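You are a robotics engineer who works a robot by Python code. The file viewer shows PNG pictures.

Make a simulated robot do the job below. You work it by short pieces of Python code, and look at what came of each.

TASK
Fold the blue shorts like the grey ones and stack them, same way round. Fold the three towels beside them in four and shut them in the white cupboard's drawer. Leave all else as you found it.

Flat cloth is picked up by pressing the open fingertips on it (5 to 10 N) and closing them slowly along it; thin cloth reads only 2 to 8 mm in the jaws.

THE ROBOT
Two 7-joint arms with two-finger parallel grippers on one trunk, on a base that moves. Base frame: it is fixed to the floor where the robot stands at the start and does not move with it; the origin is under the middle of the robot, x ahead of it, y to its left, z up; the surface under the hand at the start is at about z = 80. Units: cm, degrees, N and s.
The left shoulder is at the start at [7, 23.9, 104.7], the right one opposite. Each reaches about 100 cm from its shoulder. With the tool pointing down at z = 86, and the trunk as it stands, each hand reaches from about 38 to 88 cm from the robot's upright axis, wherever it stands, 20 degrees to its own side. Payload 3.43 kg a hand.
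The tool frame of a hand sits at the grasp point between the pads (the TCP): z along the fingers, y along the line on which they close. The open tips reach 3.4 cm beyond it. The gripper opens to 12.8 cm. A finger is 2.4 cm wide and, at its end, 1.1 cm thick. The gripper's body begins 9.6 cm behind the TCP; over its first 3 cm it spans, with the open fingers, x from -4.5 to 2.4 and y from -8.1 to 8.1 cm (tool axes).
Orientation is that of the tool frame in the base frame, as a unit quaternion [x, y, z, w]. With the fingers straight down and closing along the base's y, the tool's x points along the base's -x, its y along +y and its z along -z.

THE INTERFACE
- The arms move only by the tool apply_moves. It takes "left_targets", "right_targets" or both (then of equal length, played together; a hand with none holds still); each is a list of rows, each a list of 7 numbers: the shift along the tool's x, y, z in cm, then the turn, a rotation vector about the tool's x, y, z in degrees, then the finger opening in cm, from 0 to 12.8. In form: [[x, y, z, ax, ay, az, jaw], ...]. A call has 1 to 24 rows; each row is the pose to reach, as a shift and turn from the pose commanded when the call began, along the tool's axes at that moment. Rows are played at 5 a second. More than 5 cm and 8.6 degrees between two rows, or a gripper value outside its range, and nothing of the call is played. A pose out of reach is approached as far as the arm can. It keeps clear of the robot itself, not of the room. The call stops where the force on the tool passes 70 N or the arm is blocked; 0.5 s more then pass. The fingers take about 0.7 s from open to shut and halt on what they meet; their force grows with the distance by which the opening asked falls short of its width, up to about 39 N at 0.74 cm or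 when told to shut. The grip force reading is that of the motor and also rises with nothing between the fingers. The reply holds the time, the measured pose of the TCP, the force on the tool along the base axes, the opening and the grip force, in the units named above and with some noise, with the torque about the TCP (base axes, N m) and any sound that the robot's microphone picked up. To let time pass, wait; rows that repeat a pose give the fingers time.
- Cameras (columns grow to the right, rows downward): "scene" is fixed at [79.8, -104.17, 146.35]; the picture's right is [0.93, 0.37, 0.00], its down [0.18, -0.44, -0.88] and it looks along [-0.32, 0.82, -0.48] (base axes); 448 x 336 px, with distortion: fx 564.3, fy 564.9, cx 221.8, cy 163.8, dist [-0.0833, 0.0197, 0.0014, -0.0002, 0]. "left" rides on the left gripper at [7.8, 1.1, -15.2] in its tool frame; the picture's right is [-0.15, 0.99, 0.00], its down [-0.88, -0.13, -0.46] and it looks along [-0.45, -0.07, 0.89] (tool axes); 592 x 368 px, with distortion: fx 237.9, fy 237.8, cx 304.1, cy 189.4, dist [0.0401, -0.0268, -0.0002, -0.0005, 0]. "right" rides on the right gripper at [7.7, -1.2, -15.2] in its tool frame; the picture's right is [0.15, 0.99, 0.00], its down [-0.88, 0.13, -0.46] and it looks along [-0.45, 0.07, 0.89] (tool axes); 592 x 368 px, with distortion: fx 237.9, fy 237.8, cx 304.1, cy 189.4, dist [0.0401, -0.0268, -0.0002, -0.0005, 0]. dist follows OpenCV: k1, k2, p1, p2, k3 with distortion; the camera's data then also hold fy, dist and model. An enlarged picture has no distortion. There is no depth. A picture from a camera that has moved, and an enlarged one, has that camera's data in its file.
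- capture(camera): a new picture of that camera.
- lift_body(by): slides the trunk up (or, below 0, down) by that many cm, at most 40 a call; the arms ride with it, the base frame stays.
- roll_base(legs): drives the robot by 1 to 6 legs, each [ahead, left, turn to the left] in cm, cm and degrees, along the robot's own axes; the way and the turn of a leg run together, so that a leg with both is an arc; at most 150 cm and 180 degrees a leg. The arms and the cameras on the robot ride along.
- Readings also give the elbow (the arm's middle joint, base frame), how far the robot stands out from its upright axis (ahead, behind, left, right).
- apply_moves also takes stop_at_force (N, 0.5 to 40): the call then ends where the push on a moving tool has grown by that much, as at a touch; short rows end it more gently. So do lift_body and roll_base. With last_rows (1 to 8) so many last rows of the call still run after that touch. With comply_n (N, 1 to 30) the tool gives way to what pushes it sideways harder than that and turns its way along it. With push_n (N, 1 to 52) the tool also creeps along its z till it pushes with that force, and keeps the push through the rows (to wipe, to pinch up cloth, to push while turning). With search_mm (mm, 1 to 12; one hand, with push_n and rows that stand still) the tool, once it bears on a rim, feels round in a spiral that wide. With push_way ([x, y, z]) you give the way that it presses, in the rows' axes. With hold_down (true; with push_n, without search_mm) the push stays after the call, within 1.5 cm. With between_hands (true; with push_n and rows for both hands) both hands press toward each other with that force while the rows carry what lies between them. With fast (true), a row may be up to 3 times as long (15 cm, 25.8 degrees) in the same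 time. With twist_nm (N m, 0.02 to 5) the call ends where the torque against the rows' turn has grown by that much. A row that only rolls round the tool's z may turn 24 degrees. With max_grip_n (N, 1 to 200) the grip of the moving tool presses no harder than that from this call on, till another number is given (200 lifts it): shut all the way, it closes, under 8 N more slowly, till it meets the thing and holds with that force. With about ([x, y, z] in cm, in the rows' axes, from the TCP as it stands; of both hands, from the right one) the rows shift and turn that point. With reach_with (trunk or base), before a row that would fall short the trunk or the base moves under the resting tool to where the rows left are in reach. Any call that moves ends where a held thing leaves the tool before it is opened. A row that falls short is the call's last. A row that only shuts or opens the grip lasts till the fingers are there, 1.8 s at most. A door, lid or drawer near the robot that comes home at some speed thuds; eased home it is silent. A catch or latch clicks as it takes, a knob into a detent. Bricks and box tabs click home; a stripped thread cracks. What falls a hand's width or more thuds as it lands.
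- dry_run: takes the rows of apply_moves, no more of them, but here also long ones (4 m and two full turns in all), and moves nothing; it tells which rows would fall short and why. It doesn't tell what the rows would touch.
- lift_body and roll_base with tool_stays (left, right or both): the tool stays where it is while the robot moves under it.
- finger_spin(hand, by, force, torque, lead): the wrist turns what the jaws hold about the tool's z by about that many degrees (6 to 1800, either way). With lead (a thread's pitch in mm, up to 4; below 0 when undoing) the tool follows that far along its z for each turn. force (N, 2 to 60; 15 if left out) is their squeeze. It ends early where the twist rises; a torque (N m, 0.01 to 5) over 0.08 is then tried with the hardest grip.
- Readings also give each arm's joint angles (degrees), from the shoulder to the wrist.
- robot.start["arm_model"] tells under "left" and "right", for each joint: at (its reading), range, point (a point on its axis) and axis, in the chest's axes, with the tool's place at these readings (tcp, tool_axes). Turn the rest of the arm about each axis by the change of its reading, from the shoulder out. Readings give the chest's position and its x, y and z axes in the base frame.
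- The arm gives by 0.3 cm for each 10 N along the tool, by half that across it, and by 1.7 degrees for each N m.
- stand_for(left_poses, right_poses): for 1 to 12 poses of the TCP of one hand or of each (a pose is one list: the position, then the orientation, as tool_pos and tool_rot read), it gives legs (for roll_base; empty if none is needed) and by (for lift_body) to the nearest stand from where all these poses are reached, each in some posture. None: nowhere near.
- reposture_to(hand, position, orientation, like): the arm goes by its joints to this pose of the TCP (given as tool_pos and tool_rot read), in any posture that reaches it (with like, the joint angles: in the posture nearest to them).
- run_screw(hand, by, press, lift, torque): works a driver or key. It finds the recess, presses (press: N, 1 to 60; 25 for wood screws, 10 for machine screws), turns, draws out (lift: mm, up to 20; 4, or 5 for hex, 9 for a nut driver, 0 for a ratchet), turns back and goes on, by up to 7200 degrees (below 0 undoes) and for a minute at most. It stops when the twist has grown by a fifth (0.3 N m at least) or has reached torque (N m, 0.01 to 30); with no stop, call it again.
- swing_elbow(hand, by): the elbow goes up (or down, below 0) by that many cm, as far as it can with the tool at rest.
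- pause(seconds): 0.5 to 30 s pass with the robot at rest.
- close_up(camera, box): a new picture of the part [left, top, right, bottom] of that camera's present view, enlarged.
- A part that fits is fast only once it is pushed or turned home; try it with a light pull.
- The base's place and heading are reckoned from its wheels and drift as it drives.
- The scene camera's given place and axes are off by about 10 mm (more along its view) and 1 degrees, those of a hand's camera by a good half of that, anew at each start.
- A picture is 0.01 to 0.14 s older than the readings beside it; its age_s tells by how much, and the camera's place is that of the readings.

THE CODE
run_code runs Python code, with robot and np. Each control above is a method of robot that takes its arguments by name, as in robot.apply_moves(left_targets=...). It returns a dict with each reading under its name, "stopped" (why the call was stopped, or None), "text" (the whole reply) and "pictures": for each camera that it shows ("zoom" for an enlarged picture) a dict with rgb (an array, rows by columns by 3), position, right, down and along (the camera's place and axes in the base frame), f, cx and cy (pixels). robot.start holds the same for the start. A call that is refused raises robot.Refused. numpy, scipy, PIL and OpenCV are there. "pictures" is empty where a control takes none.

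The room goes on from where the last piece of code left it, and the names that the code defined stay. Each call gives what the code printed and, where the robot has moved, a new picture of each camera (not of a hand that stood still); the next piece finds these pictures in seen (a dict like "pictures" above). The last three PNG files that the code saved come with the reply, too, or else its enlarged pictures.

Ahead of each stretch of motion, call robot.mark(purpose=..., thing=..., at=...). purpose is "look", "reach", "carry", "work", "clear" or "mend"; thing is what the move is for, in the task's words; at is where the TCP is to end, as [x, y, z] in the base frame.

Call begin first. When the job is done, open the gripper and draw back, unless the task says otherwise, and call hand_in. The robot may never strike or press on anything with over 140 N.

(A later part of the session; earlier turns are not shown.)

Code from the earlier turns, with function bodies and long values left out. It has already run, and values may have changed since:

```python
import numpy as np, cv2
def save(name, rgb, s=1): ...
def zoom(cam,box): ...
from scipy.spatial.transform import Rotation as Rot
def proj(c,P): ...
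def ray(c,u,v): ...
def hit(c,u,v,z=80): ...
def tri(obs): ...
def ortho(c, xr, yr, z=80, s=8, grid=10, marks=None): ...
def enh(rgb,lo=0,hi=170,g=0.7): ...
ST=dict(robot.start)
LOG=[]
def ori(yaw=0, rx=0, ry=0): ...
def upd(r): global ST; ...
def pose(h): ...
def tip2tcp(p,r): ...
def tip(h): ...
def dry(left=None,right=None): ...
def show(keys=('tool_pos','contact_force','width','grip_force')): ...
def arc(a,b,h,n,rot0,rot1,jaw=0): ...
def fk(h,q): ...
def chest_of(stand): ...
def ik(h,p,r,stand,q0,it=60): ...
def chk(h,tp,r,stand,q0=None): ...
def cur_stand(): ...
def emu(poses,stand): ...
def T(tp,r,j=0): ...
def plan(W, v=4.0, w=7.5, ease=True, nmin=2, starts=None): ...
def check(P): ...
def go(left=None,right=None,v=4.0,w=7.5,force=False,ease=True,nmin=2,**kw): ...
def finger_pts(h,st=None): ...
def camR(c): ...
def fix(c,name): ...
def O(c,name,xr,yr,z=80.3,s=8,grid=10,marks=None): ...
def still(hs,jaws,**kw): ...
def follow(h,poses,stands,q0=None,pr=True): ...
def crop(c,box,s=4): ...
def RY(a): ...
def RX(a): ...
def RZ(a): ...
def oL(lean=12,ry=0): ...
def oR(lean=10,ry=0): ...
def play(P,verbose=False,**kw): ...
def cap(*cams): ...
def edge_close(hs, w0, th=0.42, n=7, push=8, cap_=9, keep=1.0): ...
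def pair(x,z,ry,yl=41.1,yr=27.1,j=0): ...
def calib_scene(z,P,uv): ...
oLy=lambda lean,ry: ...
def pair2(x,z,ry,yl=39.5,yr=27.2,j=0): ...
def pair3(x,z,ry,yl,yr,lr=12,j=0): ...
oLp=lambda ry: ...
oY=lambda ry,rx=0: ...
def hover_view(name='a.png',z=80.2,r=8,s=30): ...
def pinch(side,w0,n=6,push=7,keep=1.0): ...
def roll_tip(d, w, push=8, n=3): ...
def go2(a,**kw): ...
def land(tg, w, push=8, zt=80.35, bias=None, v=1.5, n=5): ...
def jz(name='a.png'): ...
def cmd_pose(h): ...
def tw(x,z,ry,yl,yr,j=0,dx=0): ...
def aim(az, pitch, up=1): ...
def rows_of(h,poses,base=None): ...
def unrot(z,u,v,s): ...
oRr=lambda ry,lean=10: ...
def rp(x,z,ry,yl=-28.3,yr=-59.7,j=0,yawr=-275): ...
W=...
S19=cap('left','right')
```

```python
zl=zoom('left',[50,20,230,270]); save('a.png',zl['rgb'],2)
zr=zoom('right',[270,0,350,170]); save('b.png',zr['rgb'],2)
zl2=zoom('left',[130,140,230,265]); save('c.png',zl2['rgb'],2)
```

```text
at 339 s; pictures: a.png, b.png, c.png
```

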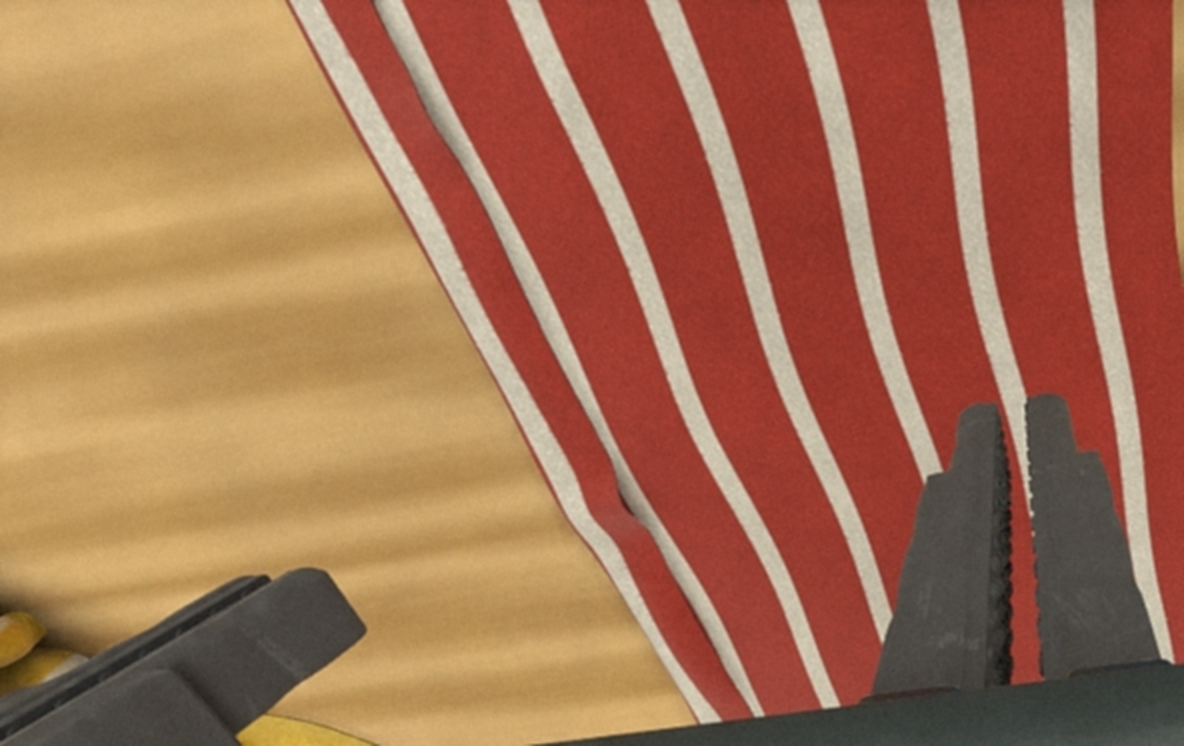

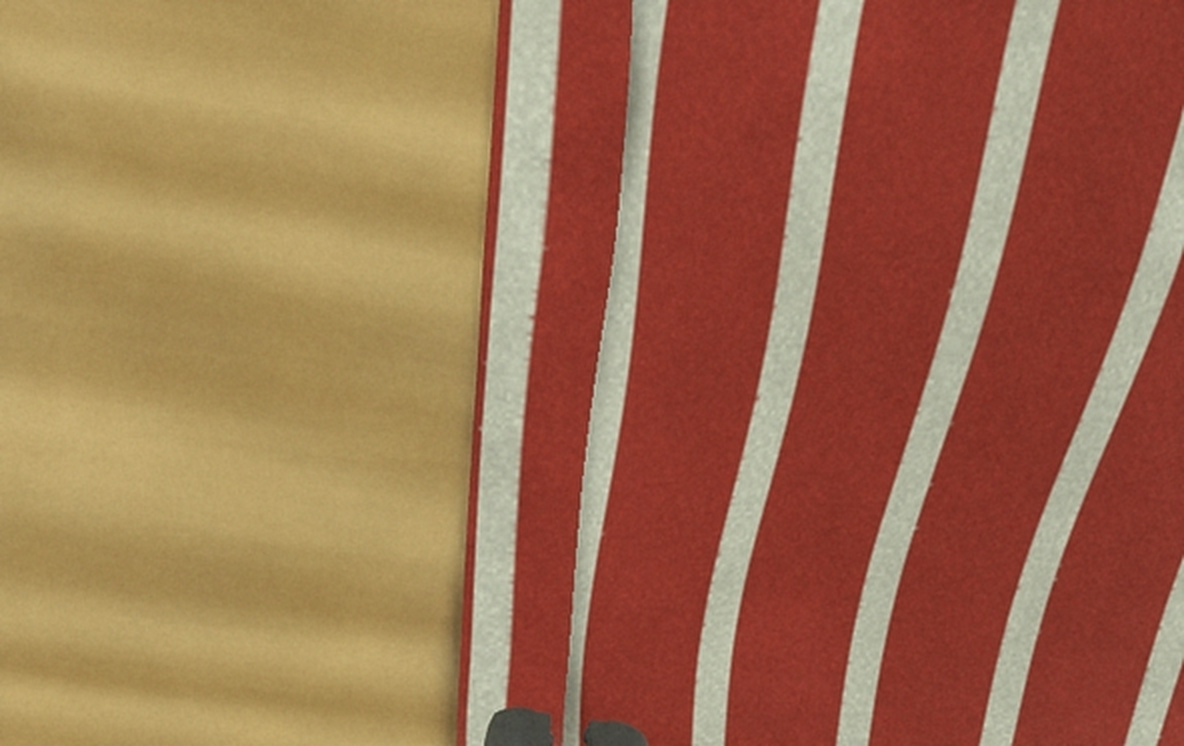

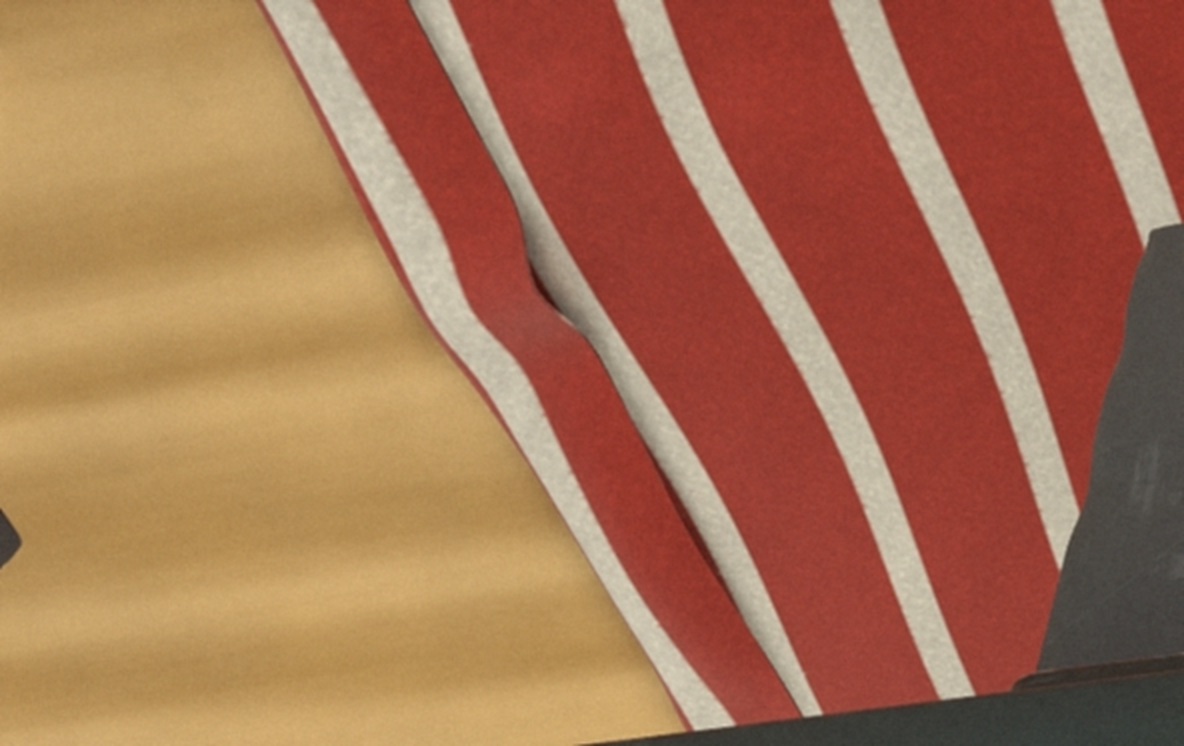

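```python
go(left=[([59,-42,84],ori(),0.4),([59.5,-42,80.35],ori(),0.4)],right=[([59.5,-59.8,84],ori(rx=6),0.4),([60,-59.8,80.6],ori(rx=6),0.4)],v=3)
still(['left'],[0.4]*4,push_n=5); print(ST['left_contact_force'],tip('left'))
go(right=[([60,-60.8,80.42],ori(rx=6),0.4),([60,-65,80.42],ori(rx=6),0.4),([60,-68.8,80.5],ori(rx=6),0.4)],v=1.0); show()
save('a.png',zoom('left',[0,0,260,250])['rgb'],2)
```

```text
['left_mean force: [0.48, -0.79, 3.55]', 'right_mean force: [-0.66, 0.62, 0.09]']
[-0.4, -1.3, 5.9] [ 59.51359993 -42.0099864   80.1700272 ]
left tool_pos=[59.5, -42.02, 83.58] contact_force=[0.2, -0.6, 5.0] width=0.47 grip_force=0.2 tip [ 59.5 -42.   80.2]
right tool_pos=[59.92, -69.19, 83.81] contact_force=[-0.3, 1.1, -0.3] width=0.57 grip_force=0.1 tip [ 59.9 -68.8  80.4]
t 345.3 stopped None base [-5.93, -48.24, 0.1] chest [-5.33, -48.42, 119.93]
at 345 s; pictures: scene, right, left, a.png
```

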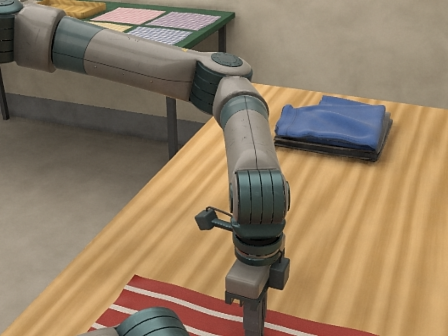

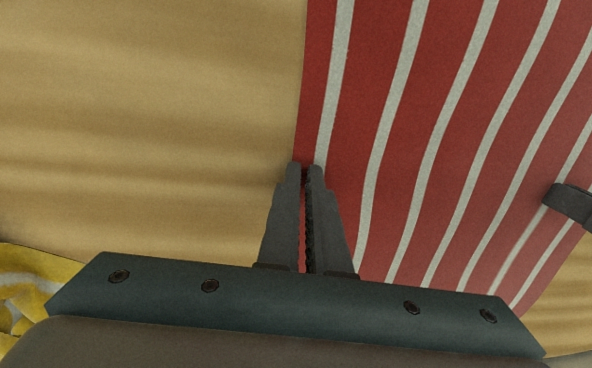

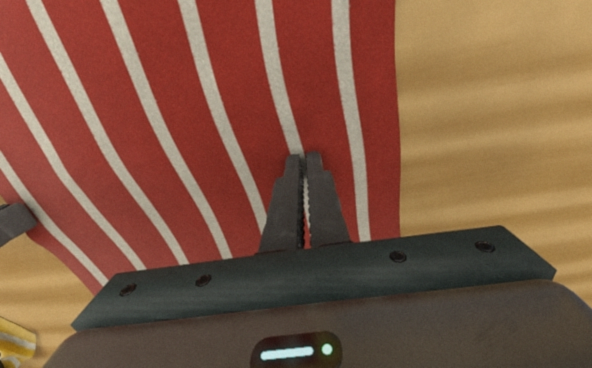

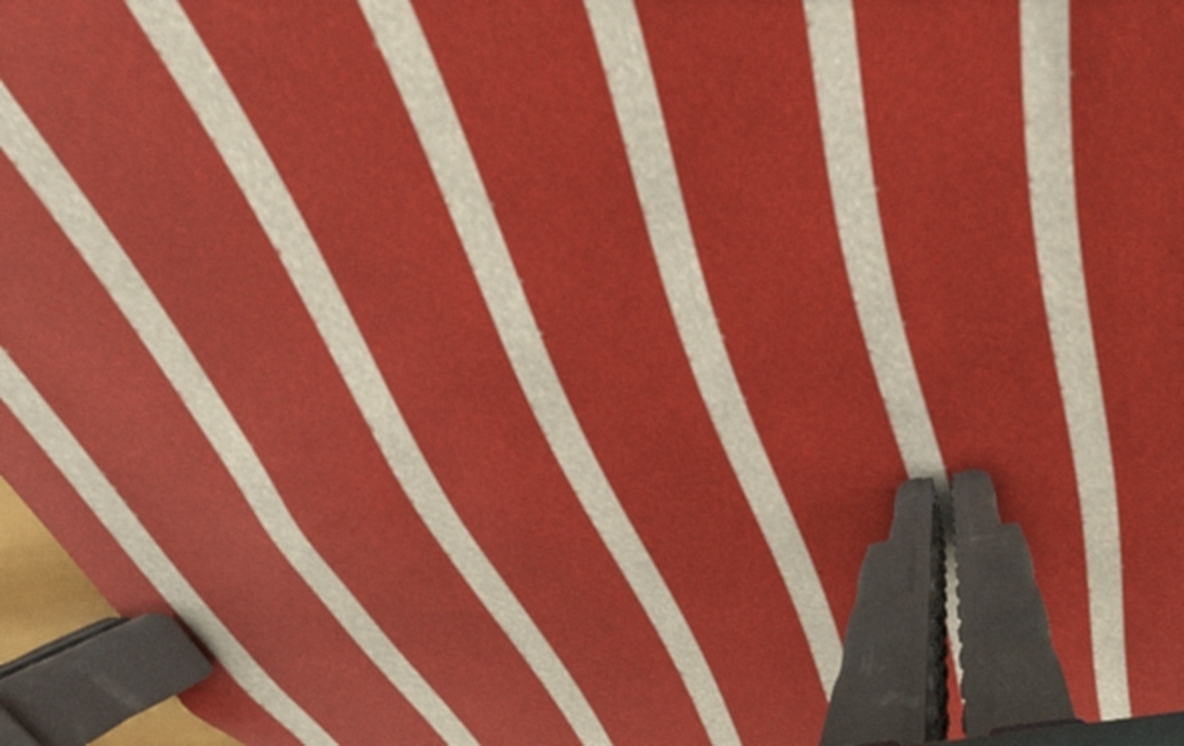

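```python
robot.mark(purpose='reach',thing='red towel',at=[59,-36.5,83.6])
oX=lambda ry=0,rx=0: RY(ry)*ori(yaw=-90,rx=rx)
go(left=[([59.5,-41.5,84],ori(yaw=-10),1),([59,-37,91],oX(),5.5)],right=[([60,-69,84],ori(yaw=-10,rx=3),1),([59,-68,91],oX(),5.5)],w=8.2); show()
S20=cap()
save('a.png',np.hstack([O(S20['left'],'left',(26,92),(-76,-24),z=80.15,s=11,grid=5),O(S20['right'],'right',(26,92),(-76,-24),z=80.15,s=11,grid=5)]))
```

```text
left tool_pos=[59.02, -36.99, 94.37] contact_force=[-0.1, -0.1, 1.4] width=5.36 grip_force=0.0 tip [ 59. -37.  91.]
right tool_pos=[59.0, -67.97, 94.38] contact_force=[-0.3, 0.2, -0.4] width=5.38 grip_force=0.1 tip [ 59. -68.  91.]
t 348.6 stopped None base [-5.93, -48.24, 0.1] chest [-5.28, -48.39, 119.78]
at 349 s; pictures: scene, right, left, a.png
```

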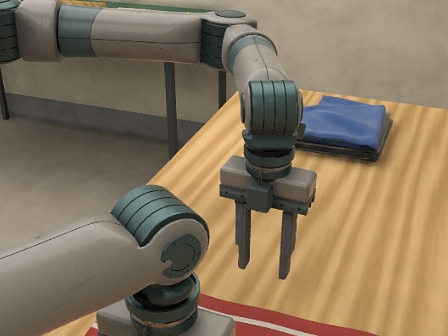

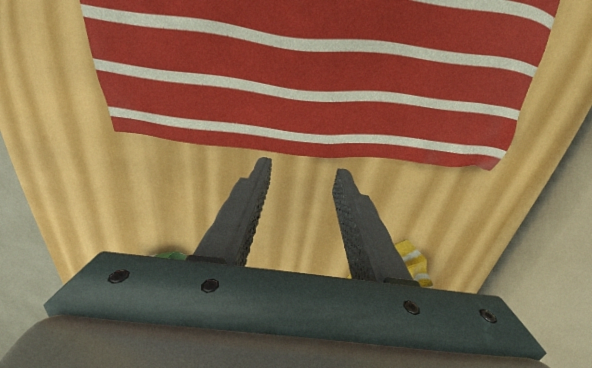

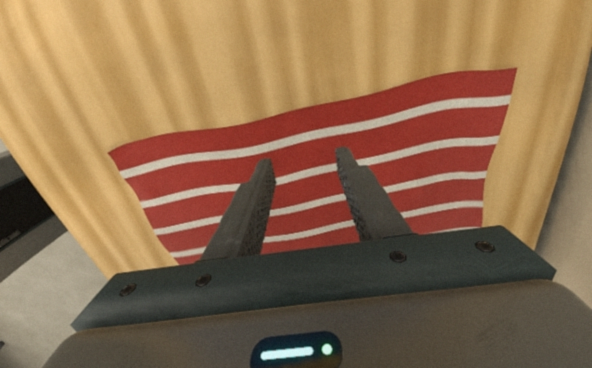

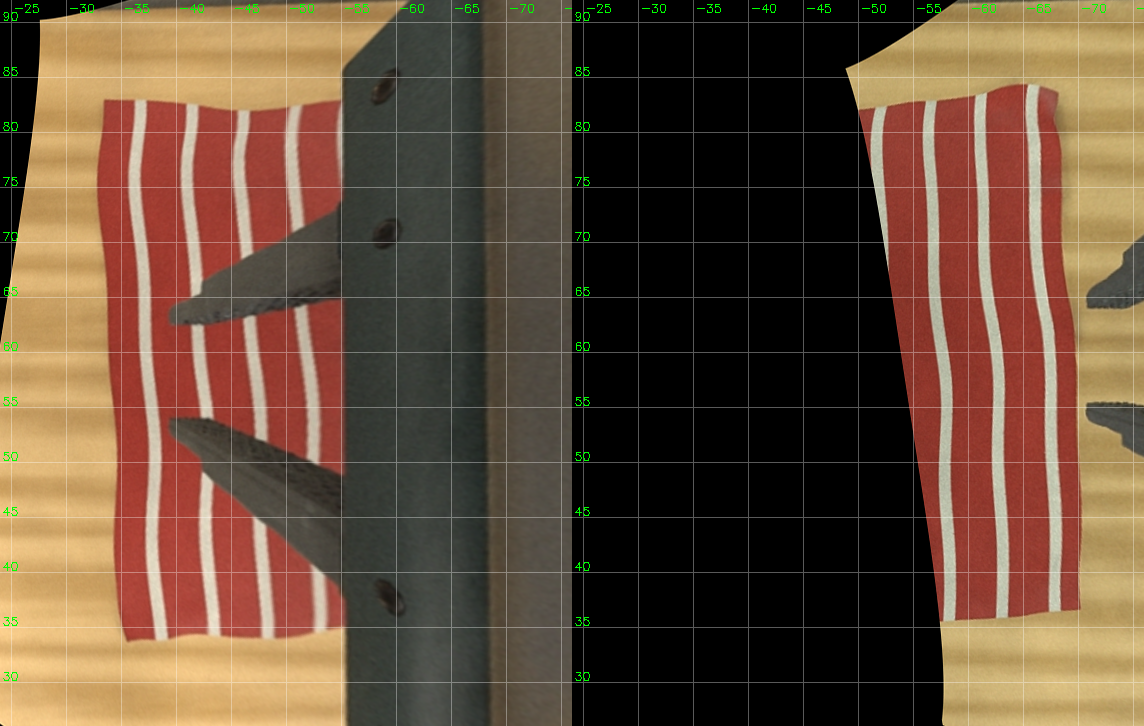

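```python
def sens(h,r):
    z=Rot.from_quat(r[h+'_tool_rot']).apply([0,0,1]); F=np.array(r[h+'_contact_force'])
    Fm=np.array(r.get(h+'_mean force',F)); return np.array(r[h+'_torque'])+np.cross(0.19*z,F),Fm
ZERO={}
def offset(h,r):
    Ms,F=sens(h,r); M0,F0=ZERO[h]; R_=pose(h)[1]; dF=F-F0
    M=Ms-M0-np.cross(0.224*R_.apply([0,0,1]),dF)
    return dF[2],-(R_.inv().apply(M)[0])/max(dF[2],1)*100
def land(tg,w,push=10,zt=80.25,v=2.0,aimo=None,zh=81.6,fixit=True):
    W={h:(w[h] if isinstance(w,dict) else w) for h in tg}
    P=plan({h:[([*xy,zh],r,W[h])] for h,(xy,r) in tg.items()},v=v)
    for h in P: P[h]+= [P[h][-1]]*2
    assert check(P); r=play(P)
    for h in tg: ZERO[h]=sens(h,r)
    P=plan({h:[([*xy,(zt[h] if isinstance(zt,dict) else zt)-0.2],r,W[h])] for h,(xy,r) in tg.items()},v=0.7,ease=False); play(P)
    r=still(list(tg),{h:[W[h]]*4 for h in tg},push_n=push)
    for k in range(4):
        d={}
        for h in tg:
            Fz,off=offset(h,r); half=W[h]/2+0.4; e=off-(aimo or {}).get(h,0)*half
            print(h,'F %.1f'%Fz,'offset %.1f of %.1f'%(off,half),'tip',tip(h).round(2),'slope %.2f'%np.degrees(pose(h)[1].as_matrix()[2,1]))
            d[h]=None if Fz<5 else (0 if abs(e)<0.45*half else -np.sign(e)*(0.35 if abs(e)<0.8*half else 0.6))
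        if all(x==0 for x in d.values()) or k==3 or not fixit: break
        r=roll_tip({h:x or 0 for h,x in d.items()},W,push=push,n=4)
land({'left':((58.4,-35.3),oX()),'right':((60.2,-68.4),oX())},5.5)
```

```text
['left_mean force: [0.21, -0.89, 0.9]', 'right_mean force: [-0.61, 0.57, -0.16]']
['left_mean force: [0.61, 0.02, 7.69]', 'right_mean force: [-0.41, -0.1, 6.64]']
left F 6.8 offset -0.7 of 3.1 tip [ 58.41 -35.3   80.2 ] slope 0.24
right F 6.8 offset -2.4 of 3.1 tip [ 60.14 -68.4   80.07] slope 0.00
left F 9.1 offset -0.2 of 3.1 tip [ 58.41 -35.3   80.2 ] slope 0.24
right F 10.0 offset 1.2 of 3.1 tip [ 60.15 -68.39  80.07] slope -0.16
at 354 s; pictures: scene, right, left
```

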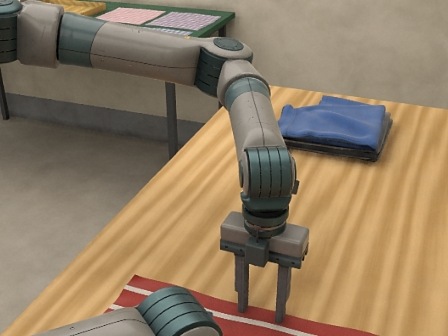

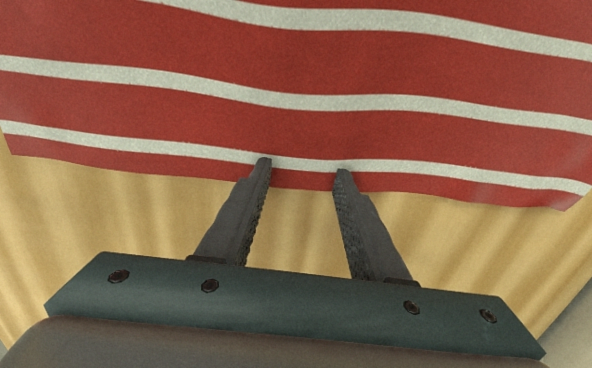

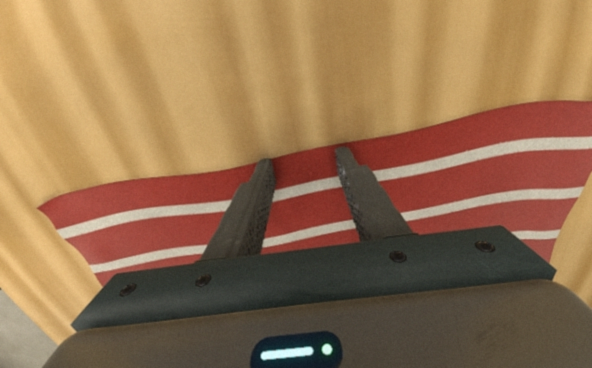

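```python
pinch({'left':0,'right':0},5.5,n=10,push=10); show(); jz()
```

```text
left tool_pos=[58.47, -35.31, 83.61] contact_force=[1.5, 0.7, 9.9] width=0.62 grip_force=4.7 tip [ 58.5 -35.3  80.2]
right tool_pos=[60.3, -68.33, 83.46] contact_force=[0.9, -0.3, 10.7] width=0.49 grip_force=5.0 tip [ 60.3 -68.3  80.1]
t 356.2 stopped None base [-5.92, -48.24, 0.1] chest [-5.46, -48.36, 119.86]
at 356 s; pictures: scene, right, left, a.png
```

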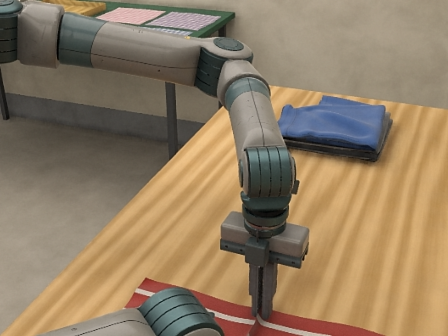

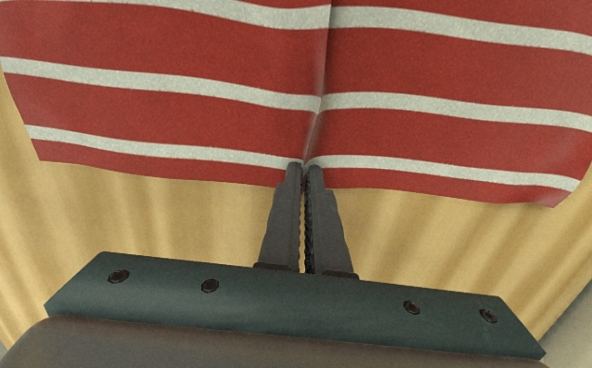

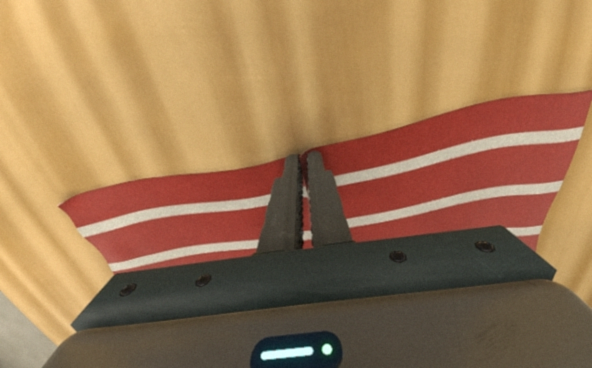

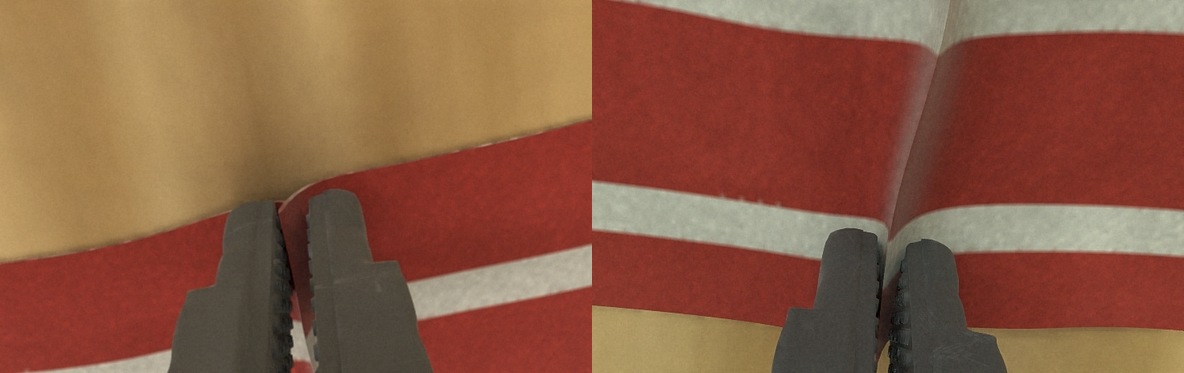

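```python
robot.mark(purpose='work',thing='red towel',at=[40,-35,84])
def xp(x,z,ry=0,yl=-35.3,yr=-68.3,j=0,dx=0): return ([x,yl,z],oX(ry),j),([x+dx,yr,z],oX(ry),j)
go2([xp(58.5,84,dx=1.7),xp(59,95,dx=1),xp(60,104.5,dx=0)],v=3); upd(robot.pause(seconds=0.8)); show()
save('a.png',zoom('scene',[120,150,368,336])['rgb'],2)
```

```text
left tool_pos=[60.1, -35.37, 107.76] contact_force=[0.1, -0.9, 0.2] width=0.26 grip_force=39.4 tip [ 60.1 -35.4 104.4]
right tool_pos=[59.94, -68.31, 107.63] contact_force=[-0.5, 0.7, -1.1] width=0.26 grip_force=38.8 tip [ 59.9 -68.3 104.2]
t 359.9 stopped None base [-5.93, -48.24, 0.1] chest [-5.27, -48.38, 119.97]
at 360 s; pictures: scene, right, left, a.png
```

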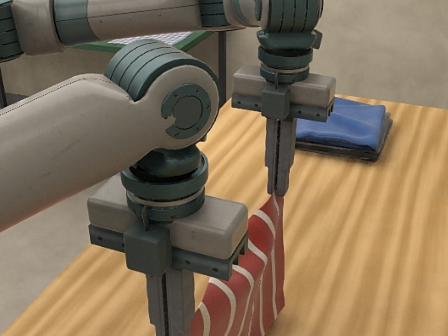

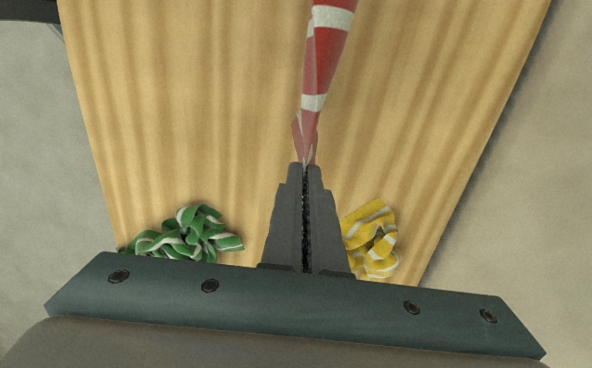

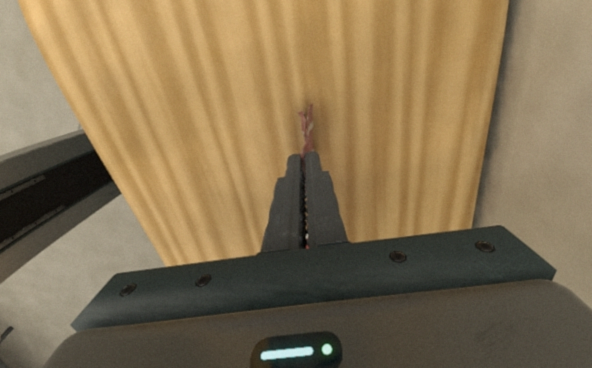

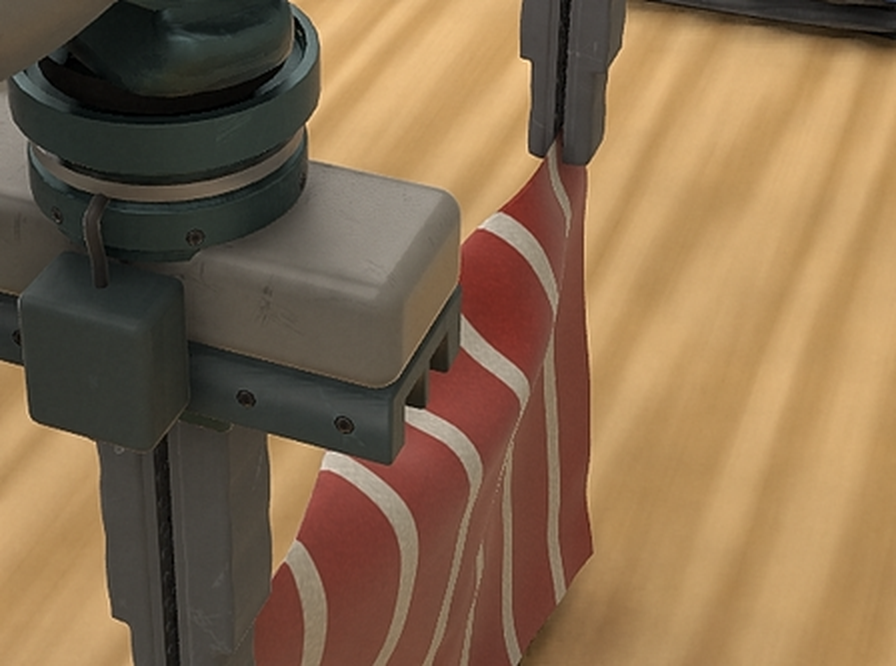

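```python
Y=dict(yl=-35.0,yr=-68.6)
go2([xp(70,104.5,-6,**Y),xp(73,103.2,-10,**Y)],v=2.5)
go2([xp(68,101,-14,**Y),xp(58,95.5,-28,**Y),xp(50,87.5,-42,**Y),xp(46,82.2,-50,**Y)],v=2.2); show()
S21=cap('left','right')
save('a.png',np.hstack([O(S21['left'],'left',(36,80),(-76,-26),z=80.3,s=11,grid=5),O(S21['right'],'right',(36,80),(-76,-26),z=80.3,s=11,grid=5)]))
```

```text
DRY: right hand would fall short: row 17, 18, 19 (row 17: joint 4, 5 at its end (1 is at the shoulder); short by 1.7 cm and 2.0 degrees; another posture of the arm reaches the last pose; with reach_with the robot looks for a place from which the rows are in reach) of 19
Traceback (most recent call last):
  File "code121", line 4, in <module>
    go2([xp(68,101,-14,**Y),xp(58,95.5,-28,**Y),xp(50,87.5,-42,**Y),xp(46,82.2,-50,**Y)],v=2.2); show()
    ~~~^^^^^^^^^^^^^^^^^^^^^^^^^^^^^^^^^^^^^^^^^^^^^^^^^^^^^^^^^^^^^^^^^^^^^^^^^^^^^^^^^^^^^^^^
  File "code78", line 4, in go2
    def go2(a,**kw): return go(left=[p[0] for p in a],right=[p[1] for p in a],**kw)
                            ~~^^^^^^^^^^^^^^^^^^^^^^^^^^^^^^^^^^^^^^^^^^^^^^^^^^^^^
  File "code10", line 52, in go
    if not check(P) and not force: raise RuntimeError('not in reach')
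                                   ^^^^^^^^^^^^^^^^^^^^^^^^^^^^^^^^^^
RuntimeError: not in reach
at 363 s; pictures: scene, right, left
```

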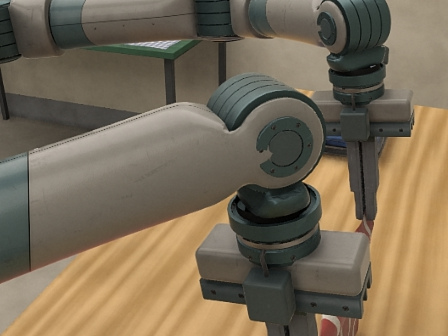

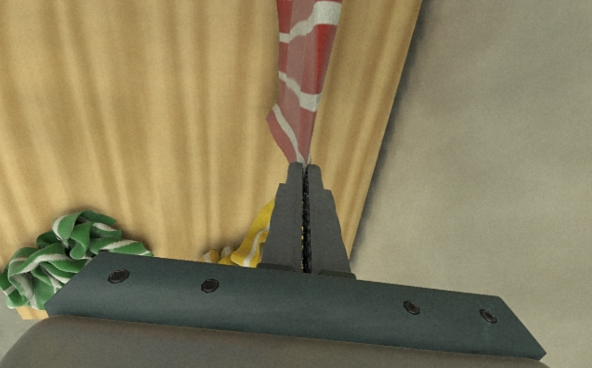

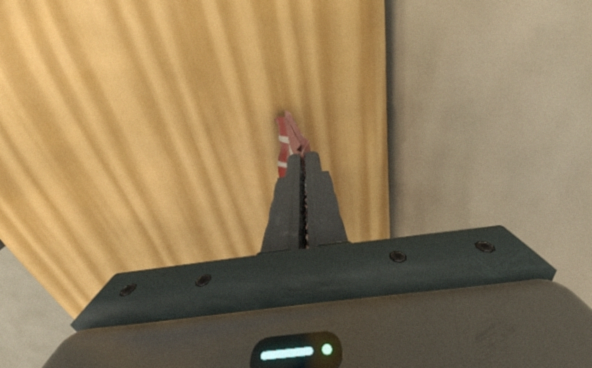

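```python
go2([xp(68,101.3,-14,**Y),xp(59,96,-24,**Y),xp(51.5,88,-32,**Y),xp(47.5,81.8,-38,**Y)],v=2.2); show()
S21=cap('left','right')
save('a.png',np.hstack([O(S21['left'],'left',(36,80),(-76,-26),z=80.3,s=11,grid=5),O(S21['right'],'right',(36,80),(-76,-26),z=80.3,s=11,grid=5)]))
```

```text
left tool_pos=[45.39, -35.04, 84.41] contact_force=[-1.1, 0.4, 0.8] width=0.26 grip_force=38.8 tip [ 47.5 -35.1  81.7]
right tool_pos=[45.45, -68.63, 84.41] contact_force=[-0.7, 0.8, 0.3] width=0.26 grip_force=39.5 tip [ 47.6 -68.6  81.7]
t 368.6 stopped None base [-5.93, -48.24, 0.1] chest [-5.43, -48.39, 119.87]
at 369 s; pictures: scene, right, left, a.png
```

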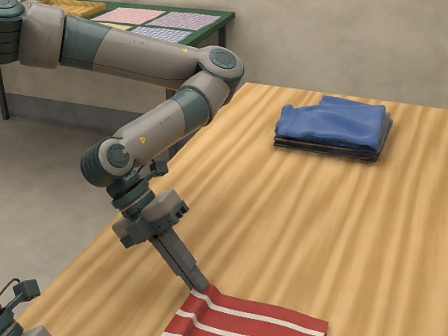

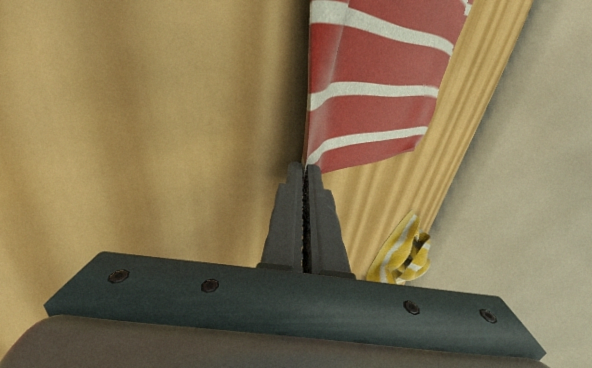

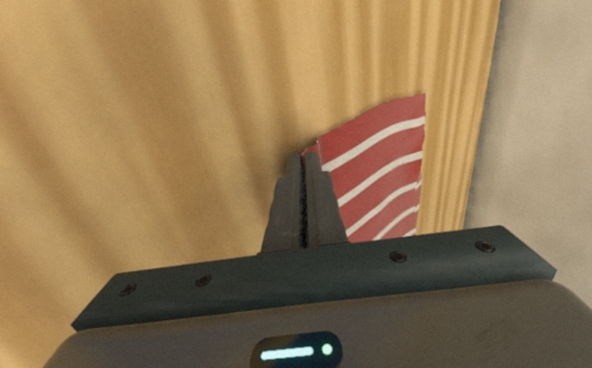

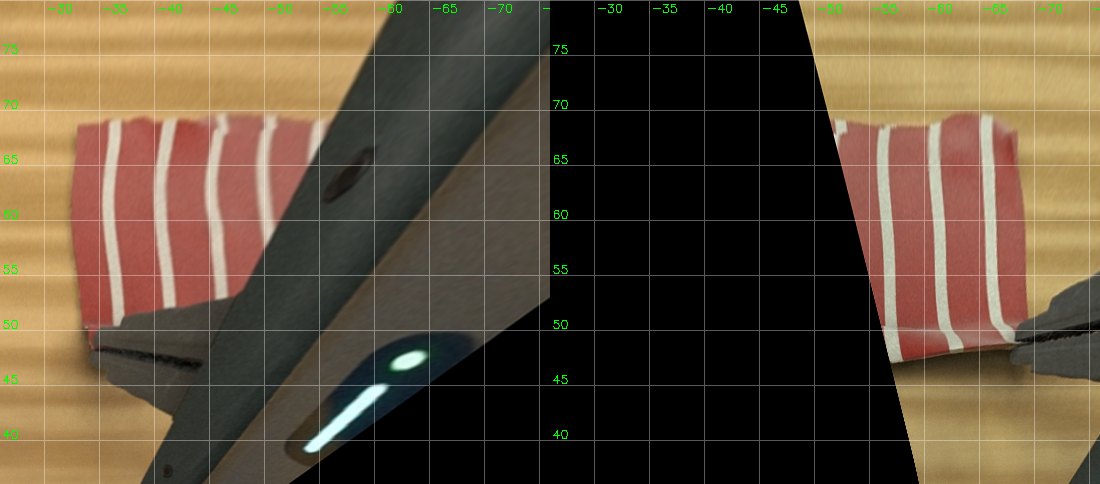

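```python
robot.mark(purpose='clear',thing='red towel',at=[46,-38,95])
go2([xp(47.2,81.9,-37,j=2.2,**Y),xp(44.3,82.6,-30,j=2.4,**Y),xp(46,89,-14,yl=-37,yr=-66,j=4)],v=2)
go(left=[([57,-41,94],oX(),5.5)],right=[([52,-64,94],oX(),5.5)]); show()
S22=cap()
save('a.png',np.hstack([O(S22['left'],'left',(36,80),(-76,-26),z=80.3,s=11,grid=5),O(S22['right'],'right',(36,80),(-76,-26),z=80.3,s=11,grid=5)]))
```

```text
left tool_pos=[57.05, -41.06, 97.4] contact_force=[-0.3, -1.5, 1.0] width=5.36 grip_force=0.1 tip [ 57.  -41.1  94. ]
right tool_pos=[51.93, -64.08, 97.41] contact_force=[-0.9, 0.4, -0.5] width=5.36 grip_force=0.0 tip [ 51.9 -64.1  94. ]
t 373.2 stopped None base [-5.93, -48.24, 0.1] chest [-5.31, -48.39, 119.82]
at 373 s; pictures: scene, right, left, a.png
```

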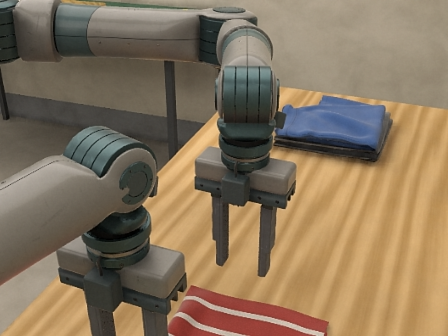

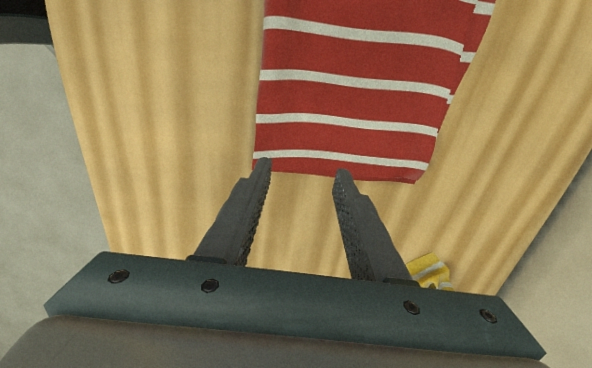

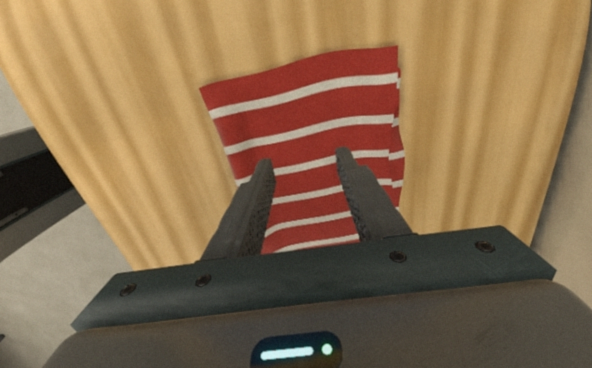

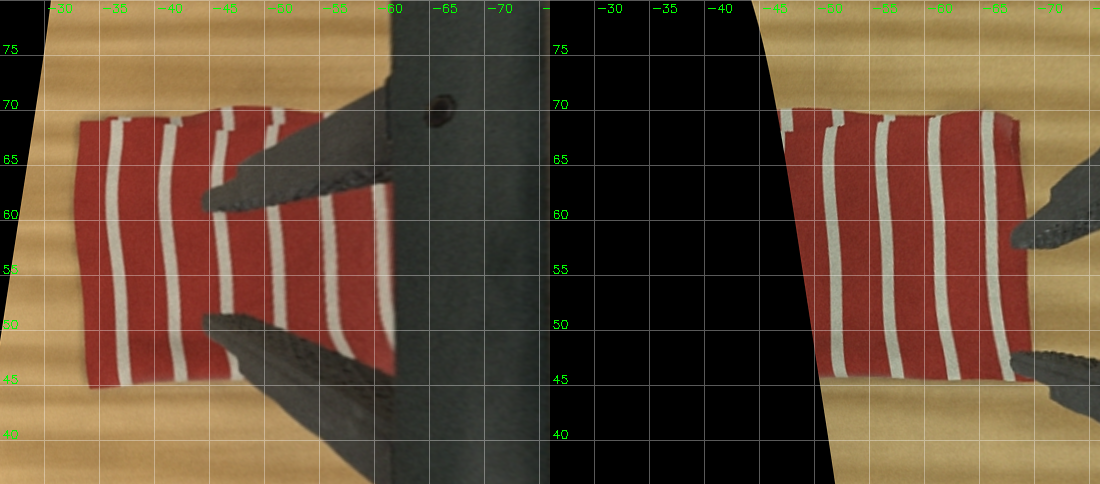

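```python
import inspect
show()
```

```text
left tool_pos=[57.05, -41.06, 97.4] contact_force=[-0.3, -1.5, 1.0] width=5.36 grip_force=0.1 tip [ 57.  -41.1  94. ]
right tool_pos=[51.93, -64.08, 97.41] contact_force=[-0.9, 0.4, -0.5] width=5.36 grip_force=0.0 tip [ 51.9 -64.1  94. ]
t 373.2 stopped None base [-5.93, -48.24, 0.1] chest [-5.31, -48.39, 119.82]
at 373 s; pictures: none, as the robot has not moved
```

```python
c=cap()
save('a.png',c['scene']['rgb'],2)
save('b.png',c['left']['rgb'],2)
save('c.png',c['right']['rgb'],2)
print(robot.start['text'])
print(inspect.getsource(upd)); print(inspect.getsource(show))
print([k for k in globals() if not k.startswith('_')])
```

```text
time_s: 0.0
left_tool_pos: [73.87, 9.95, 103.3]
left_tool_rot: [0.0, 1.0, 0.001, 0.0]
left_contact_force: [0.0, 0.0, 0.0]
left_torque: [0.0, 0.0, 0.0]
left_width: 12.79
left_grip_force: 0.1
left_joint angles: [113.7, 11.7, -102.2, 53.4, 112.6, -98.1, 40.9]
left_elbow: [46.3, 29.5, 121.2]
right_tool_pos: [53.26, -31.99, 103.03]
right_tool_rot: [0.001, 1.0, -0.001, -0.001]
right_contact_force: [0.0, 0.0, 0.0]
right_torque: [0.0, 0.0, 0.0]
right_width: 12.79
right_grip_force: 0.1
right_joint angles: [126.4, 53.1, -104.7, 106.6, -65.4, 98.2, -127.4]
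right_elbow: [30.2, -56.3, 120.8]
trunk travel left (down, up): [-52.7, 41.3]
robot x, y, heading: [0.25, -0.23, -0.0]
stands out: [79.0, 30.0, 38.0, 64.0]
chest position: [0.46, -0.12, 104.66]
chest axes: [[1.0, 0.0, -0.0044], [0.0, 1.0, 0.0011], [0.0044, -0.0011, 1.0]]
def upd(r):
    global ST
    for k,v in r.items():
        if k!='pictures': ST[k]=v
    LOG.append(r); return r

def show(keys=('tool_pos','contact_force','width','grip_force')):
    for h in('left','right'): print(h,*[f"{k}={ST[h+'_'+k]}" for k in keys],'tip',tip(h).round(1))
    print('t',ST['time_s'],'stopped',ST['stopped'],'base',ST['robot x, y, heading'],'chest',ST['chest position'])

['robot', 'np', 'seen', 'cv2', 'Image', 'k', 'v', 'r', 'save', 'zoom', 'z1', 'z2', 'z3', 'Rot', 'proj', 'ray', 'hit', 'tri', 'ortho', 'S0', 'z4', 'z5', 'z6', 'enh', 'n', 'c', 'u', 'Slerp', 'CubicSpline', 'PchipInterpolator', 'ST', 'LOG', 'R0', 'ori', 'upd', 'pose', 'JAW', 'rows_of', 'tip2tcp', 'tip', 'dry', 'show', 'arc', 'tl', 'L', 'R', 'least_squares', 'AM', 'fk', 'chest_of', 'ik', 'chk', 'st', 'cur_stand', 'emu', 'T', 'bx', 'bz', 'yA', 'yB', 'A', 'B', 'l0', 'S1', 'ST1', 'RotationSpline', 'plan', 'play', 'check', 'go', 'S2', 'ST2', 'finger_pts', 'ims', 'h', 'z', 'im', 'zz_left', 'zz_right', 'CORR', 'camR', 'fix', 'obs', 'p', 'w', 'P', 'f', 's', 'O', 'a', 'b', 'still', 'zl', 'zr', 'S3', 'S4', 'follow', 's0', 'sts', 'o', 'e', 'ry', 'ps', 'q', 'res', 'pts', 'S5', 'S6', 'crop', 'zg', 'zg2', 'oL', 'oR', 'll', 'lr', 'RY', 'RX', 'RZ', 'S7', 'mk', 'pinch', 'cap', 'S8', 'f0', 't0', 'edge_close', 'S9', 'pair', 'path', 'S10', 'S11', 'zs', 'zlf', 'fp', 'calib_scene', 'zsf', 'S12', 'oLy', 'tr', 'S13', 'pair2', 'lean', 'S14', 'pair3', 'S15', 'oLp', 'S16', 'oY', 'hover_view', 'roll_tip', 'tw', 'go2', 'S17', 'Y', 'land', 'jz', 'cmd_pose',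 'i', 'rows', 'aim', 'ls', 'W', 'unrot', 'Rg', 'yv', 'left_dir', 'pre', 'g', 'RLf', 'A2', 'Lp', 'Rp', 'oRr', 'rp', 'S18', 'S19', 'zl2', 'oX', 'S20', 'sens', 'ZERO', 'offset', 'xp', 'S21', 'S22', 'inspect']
at 373 s; pictures: a.png, b.png, c.png
```

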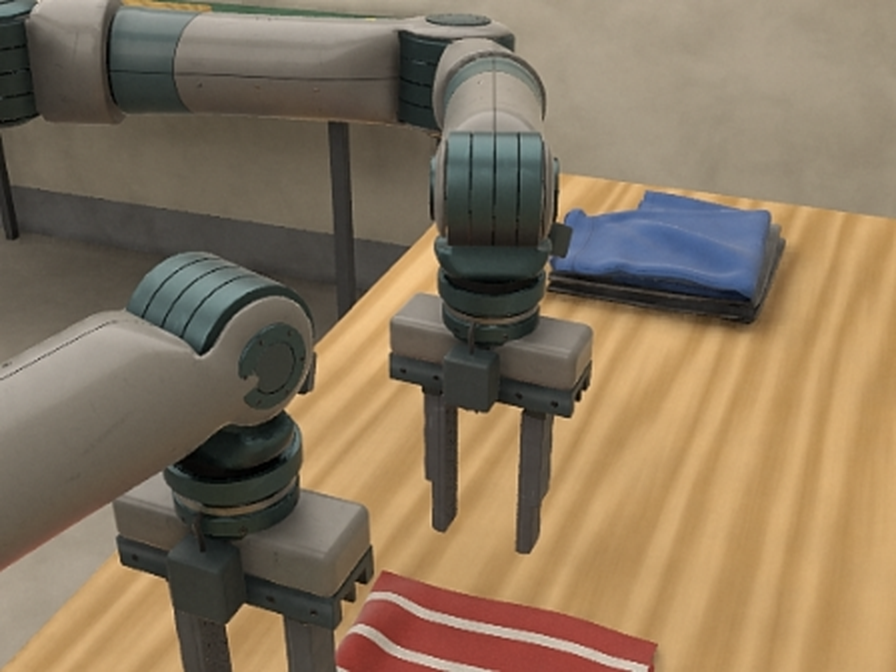

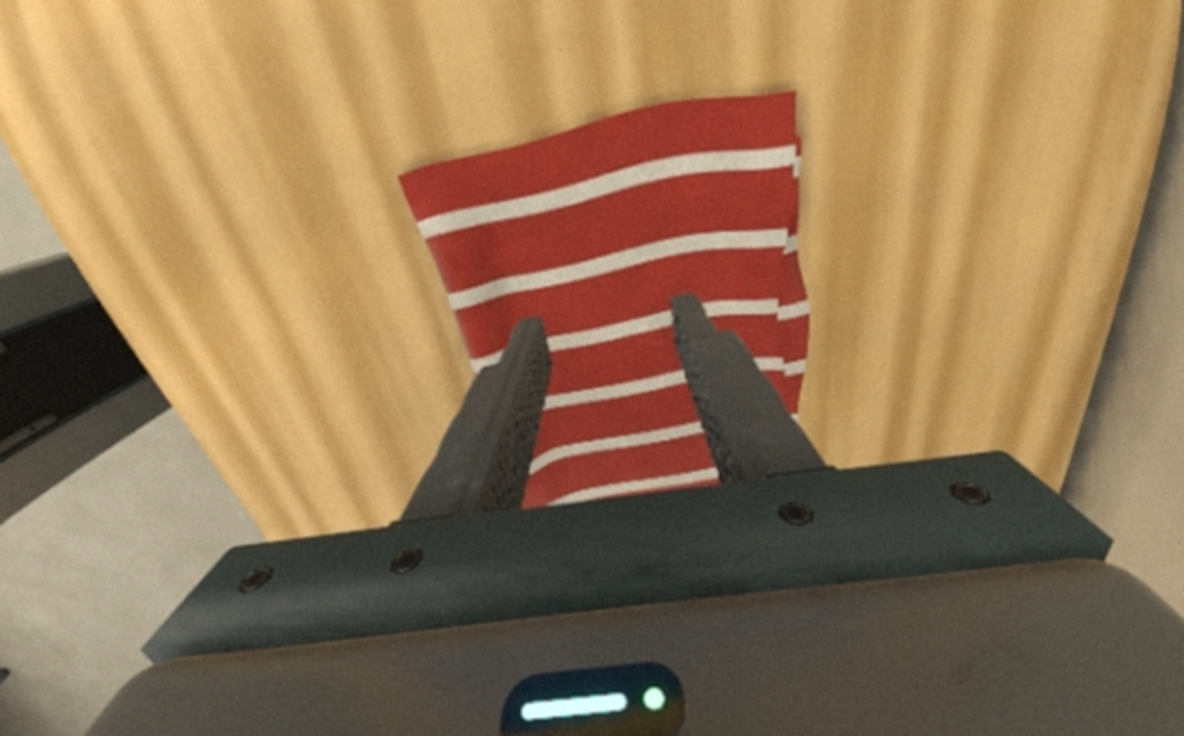

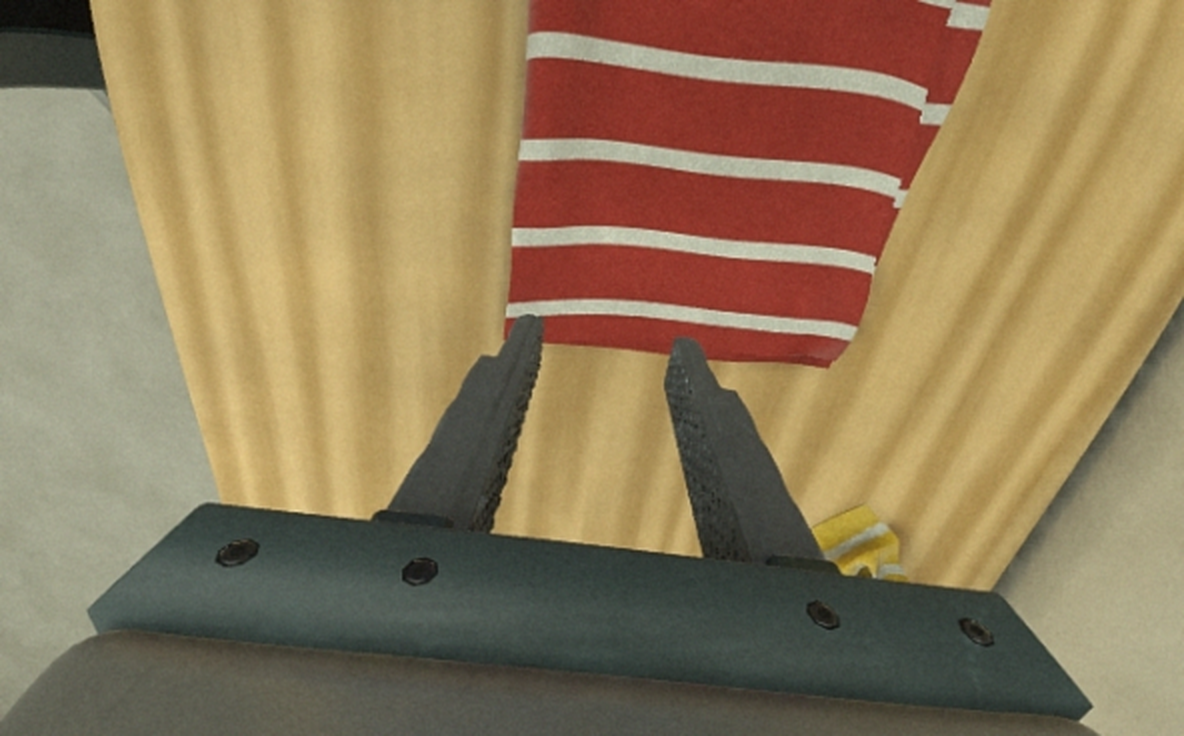

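```python
cands=[]
for i,r in enumerate(LOG):
    for k,c in (r.get('pictures') or {}).items():
        if k in('left','right'):
            try:
                u,v=np.array(proj(c,np.array([25,-150,70.]))).ravel()[:2]
            except Exception as e:
                continue
            d=(np.array([25,-150,70.])-c['position'])@np.array(c['along'])
            if d>0 and 0<u<592 and 0<v<368: cands.append((i,k,round(u),round(v),np.round(c['position']),r.get('time_s')))
for x in cands: print(x)
print(len(LOG))
```

```text
137
at 373 s; pictures: none, as the robot has not moved
```

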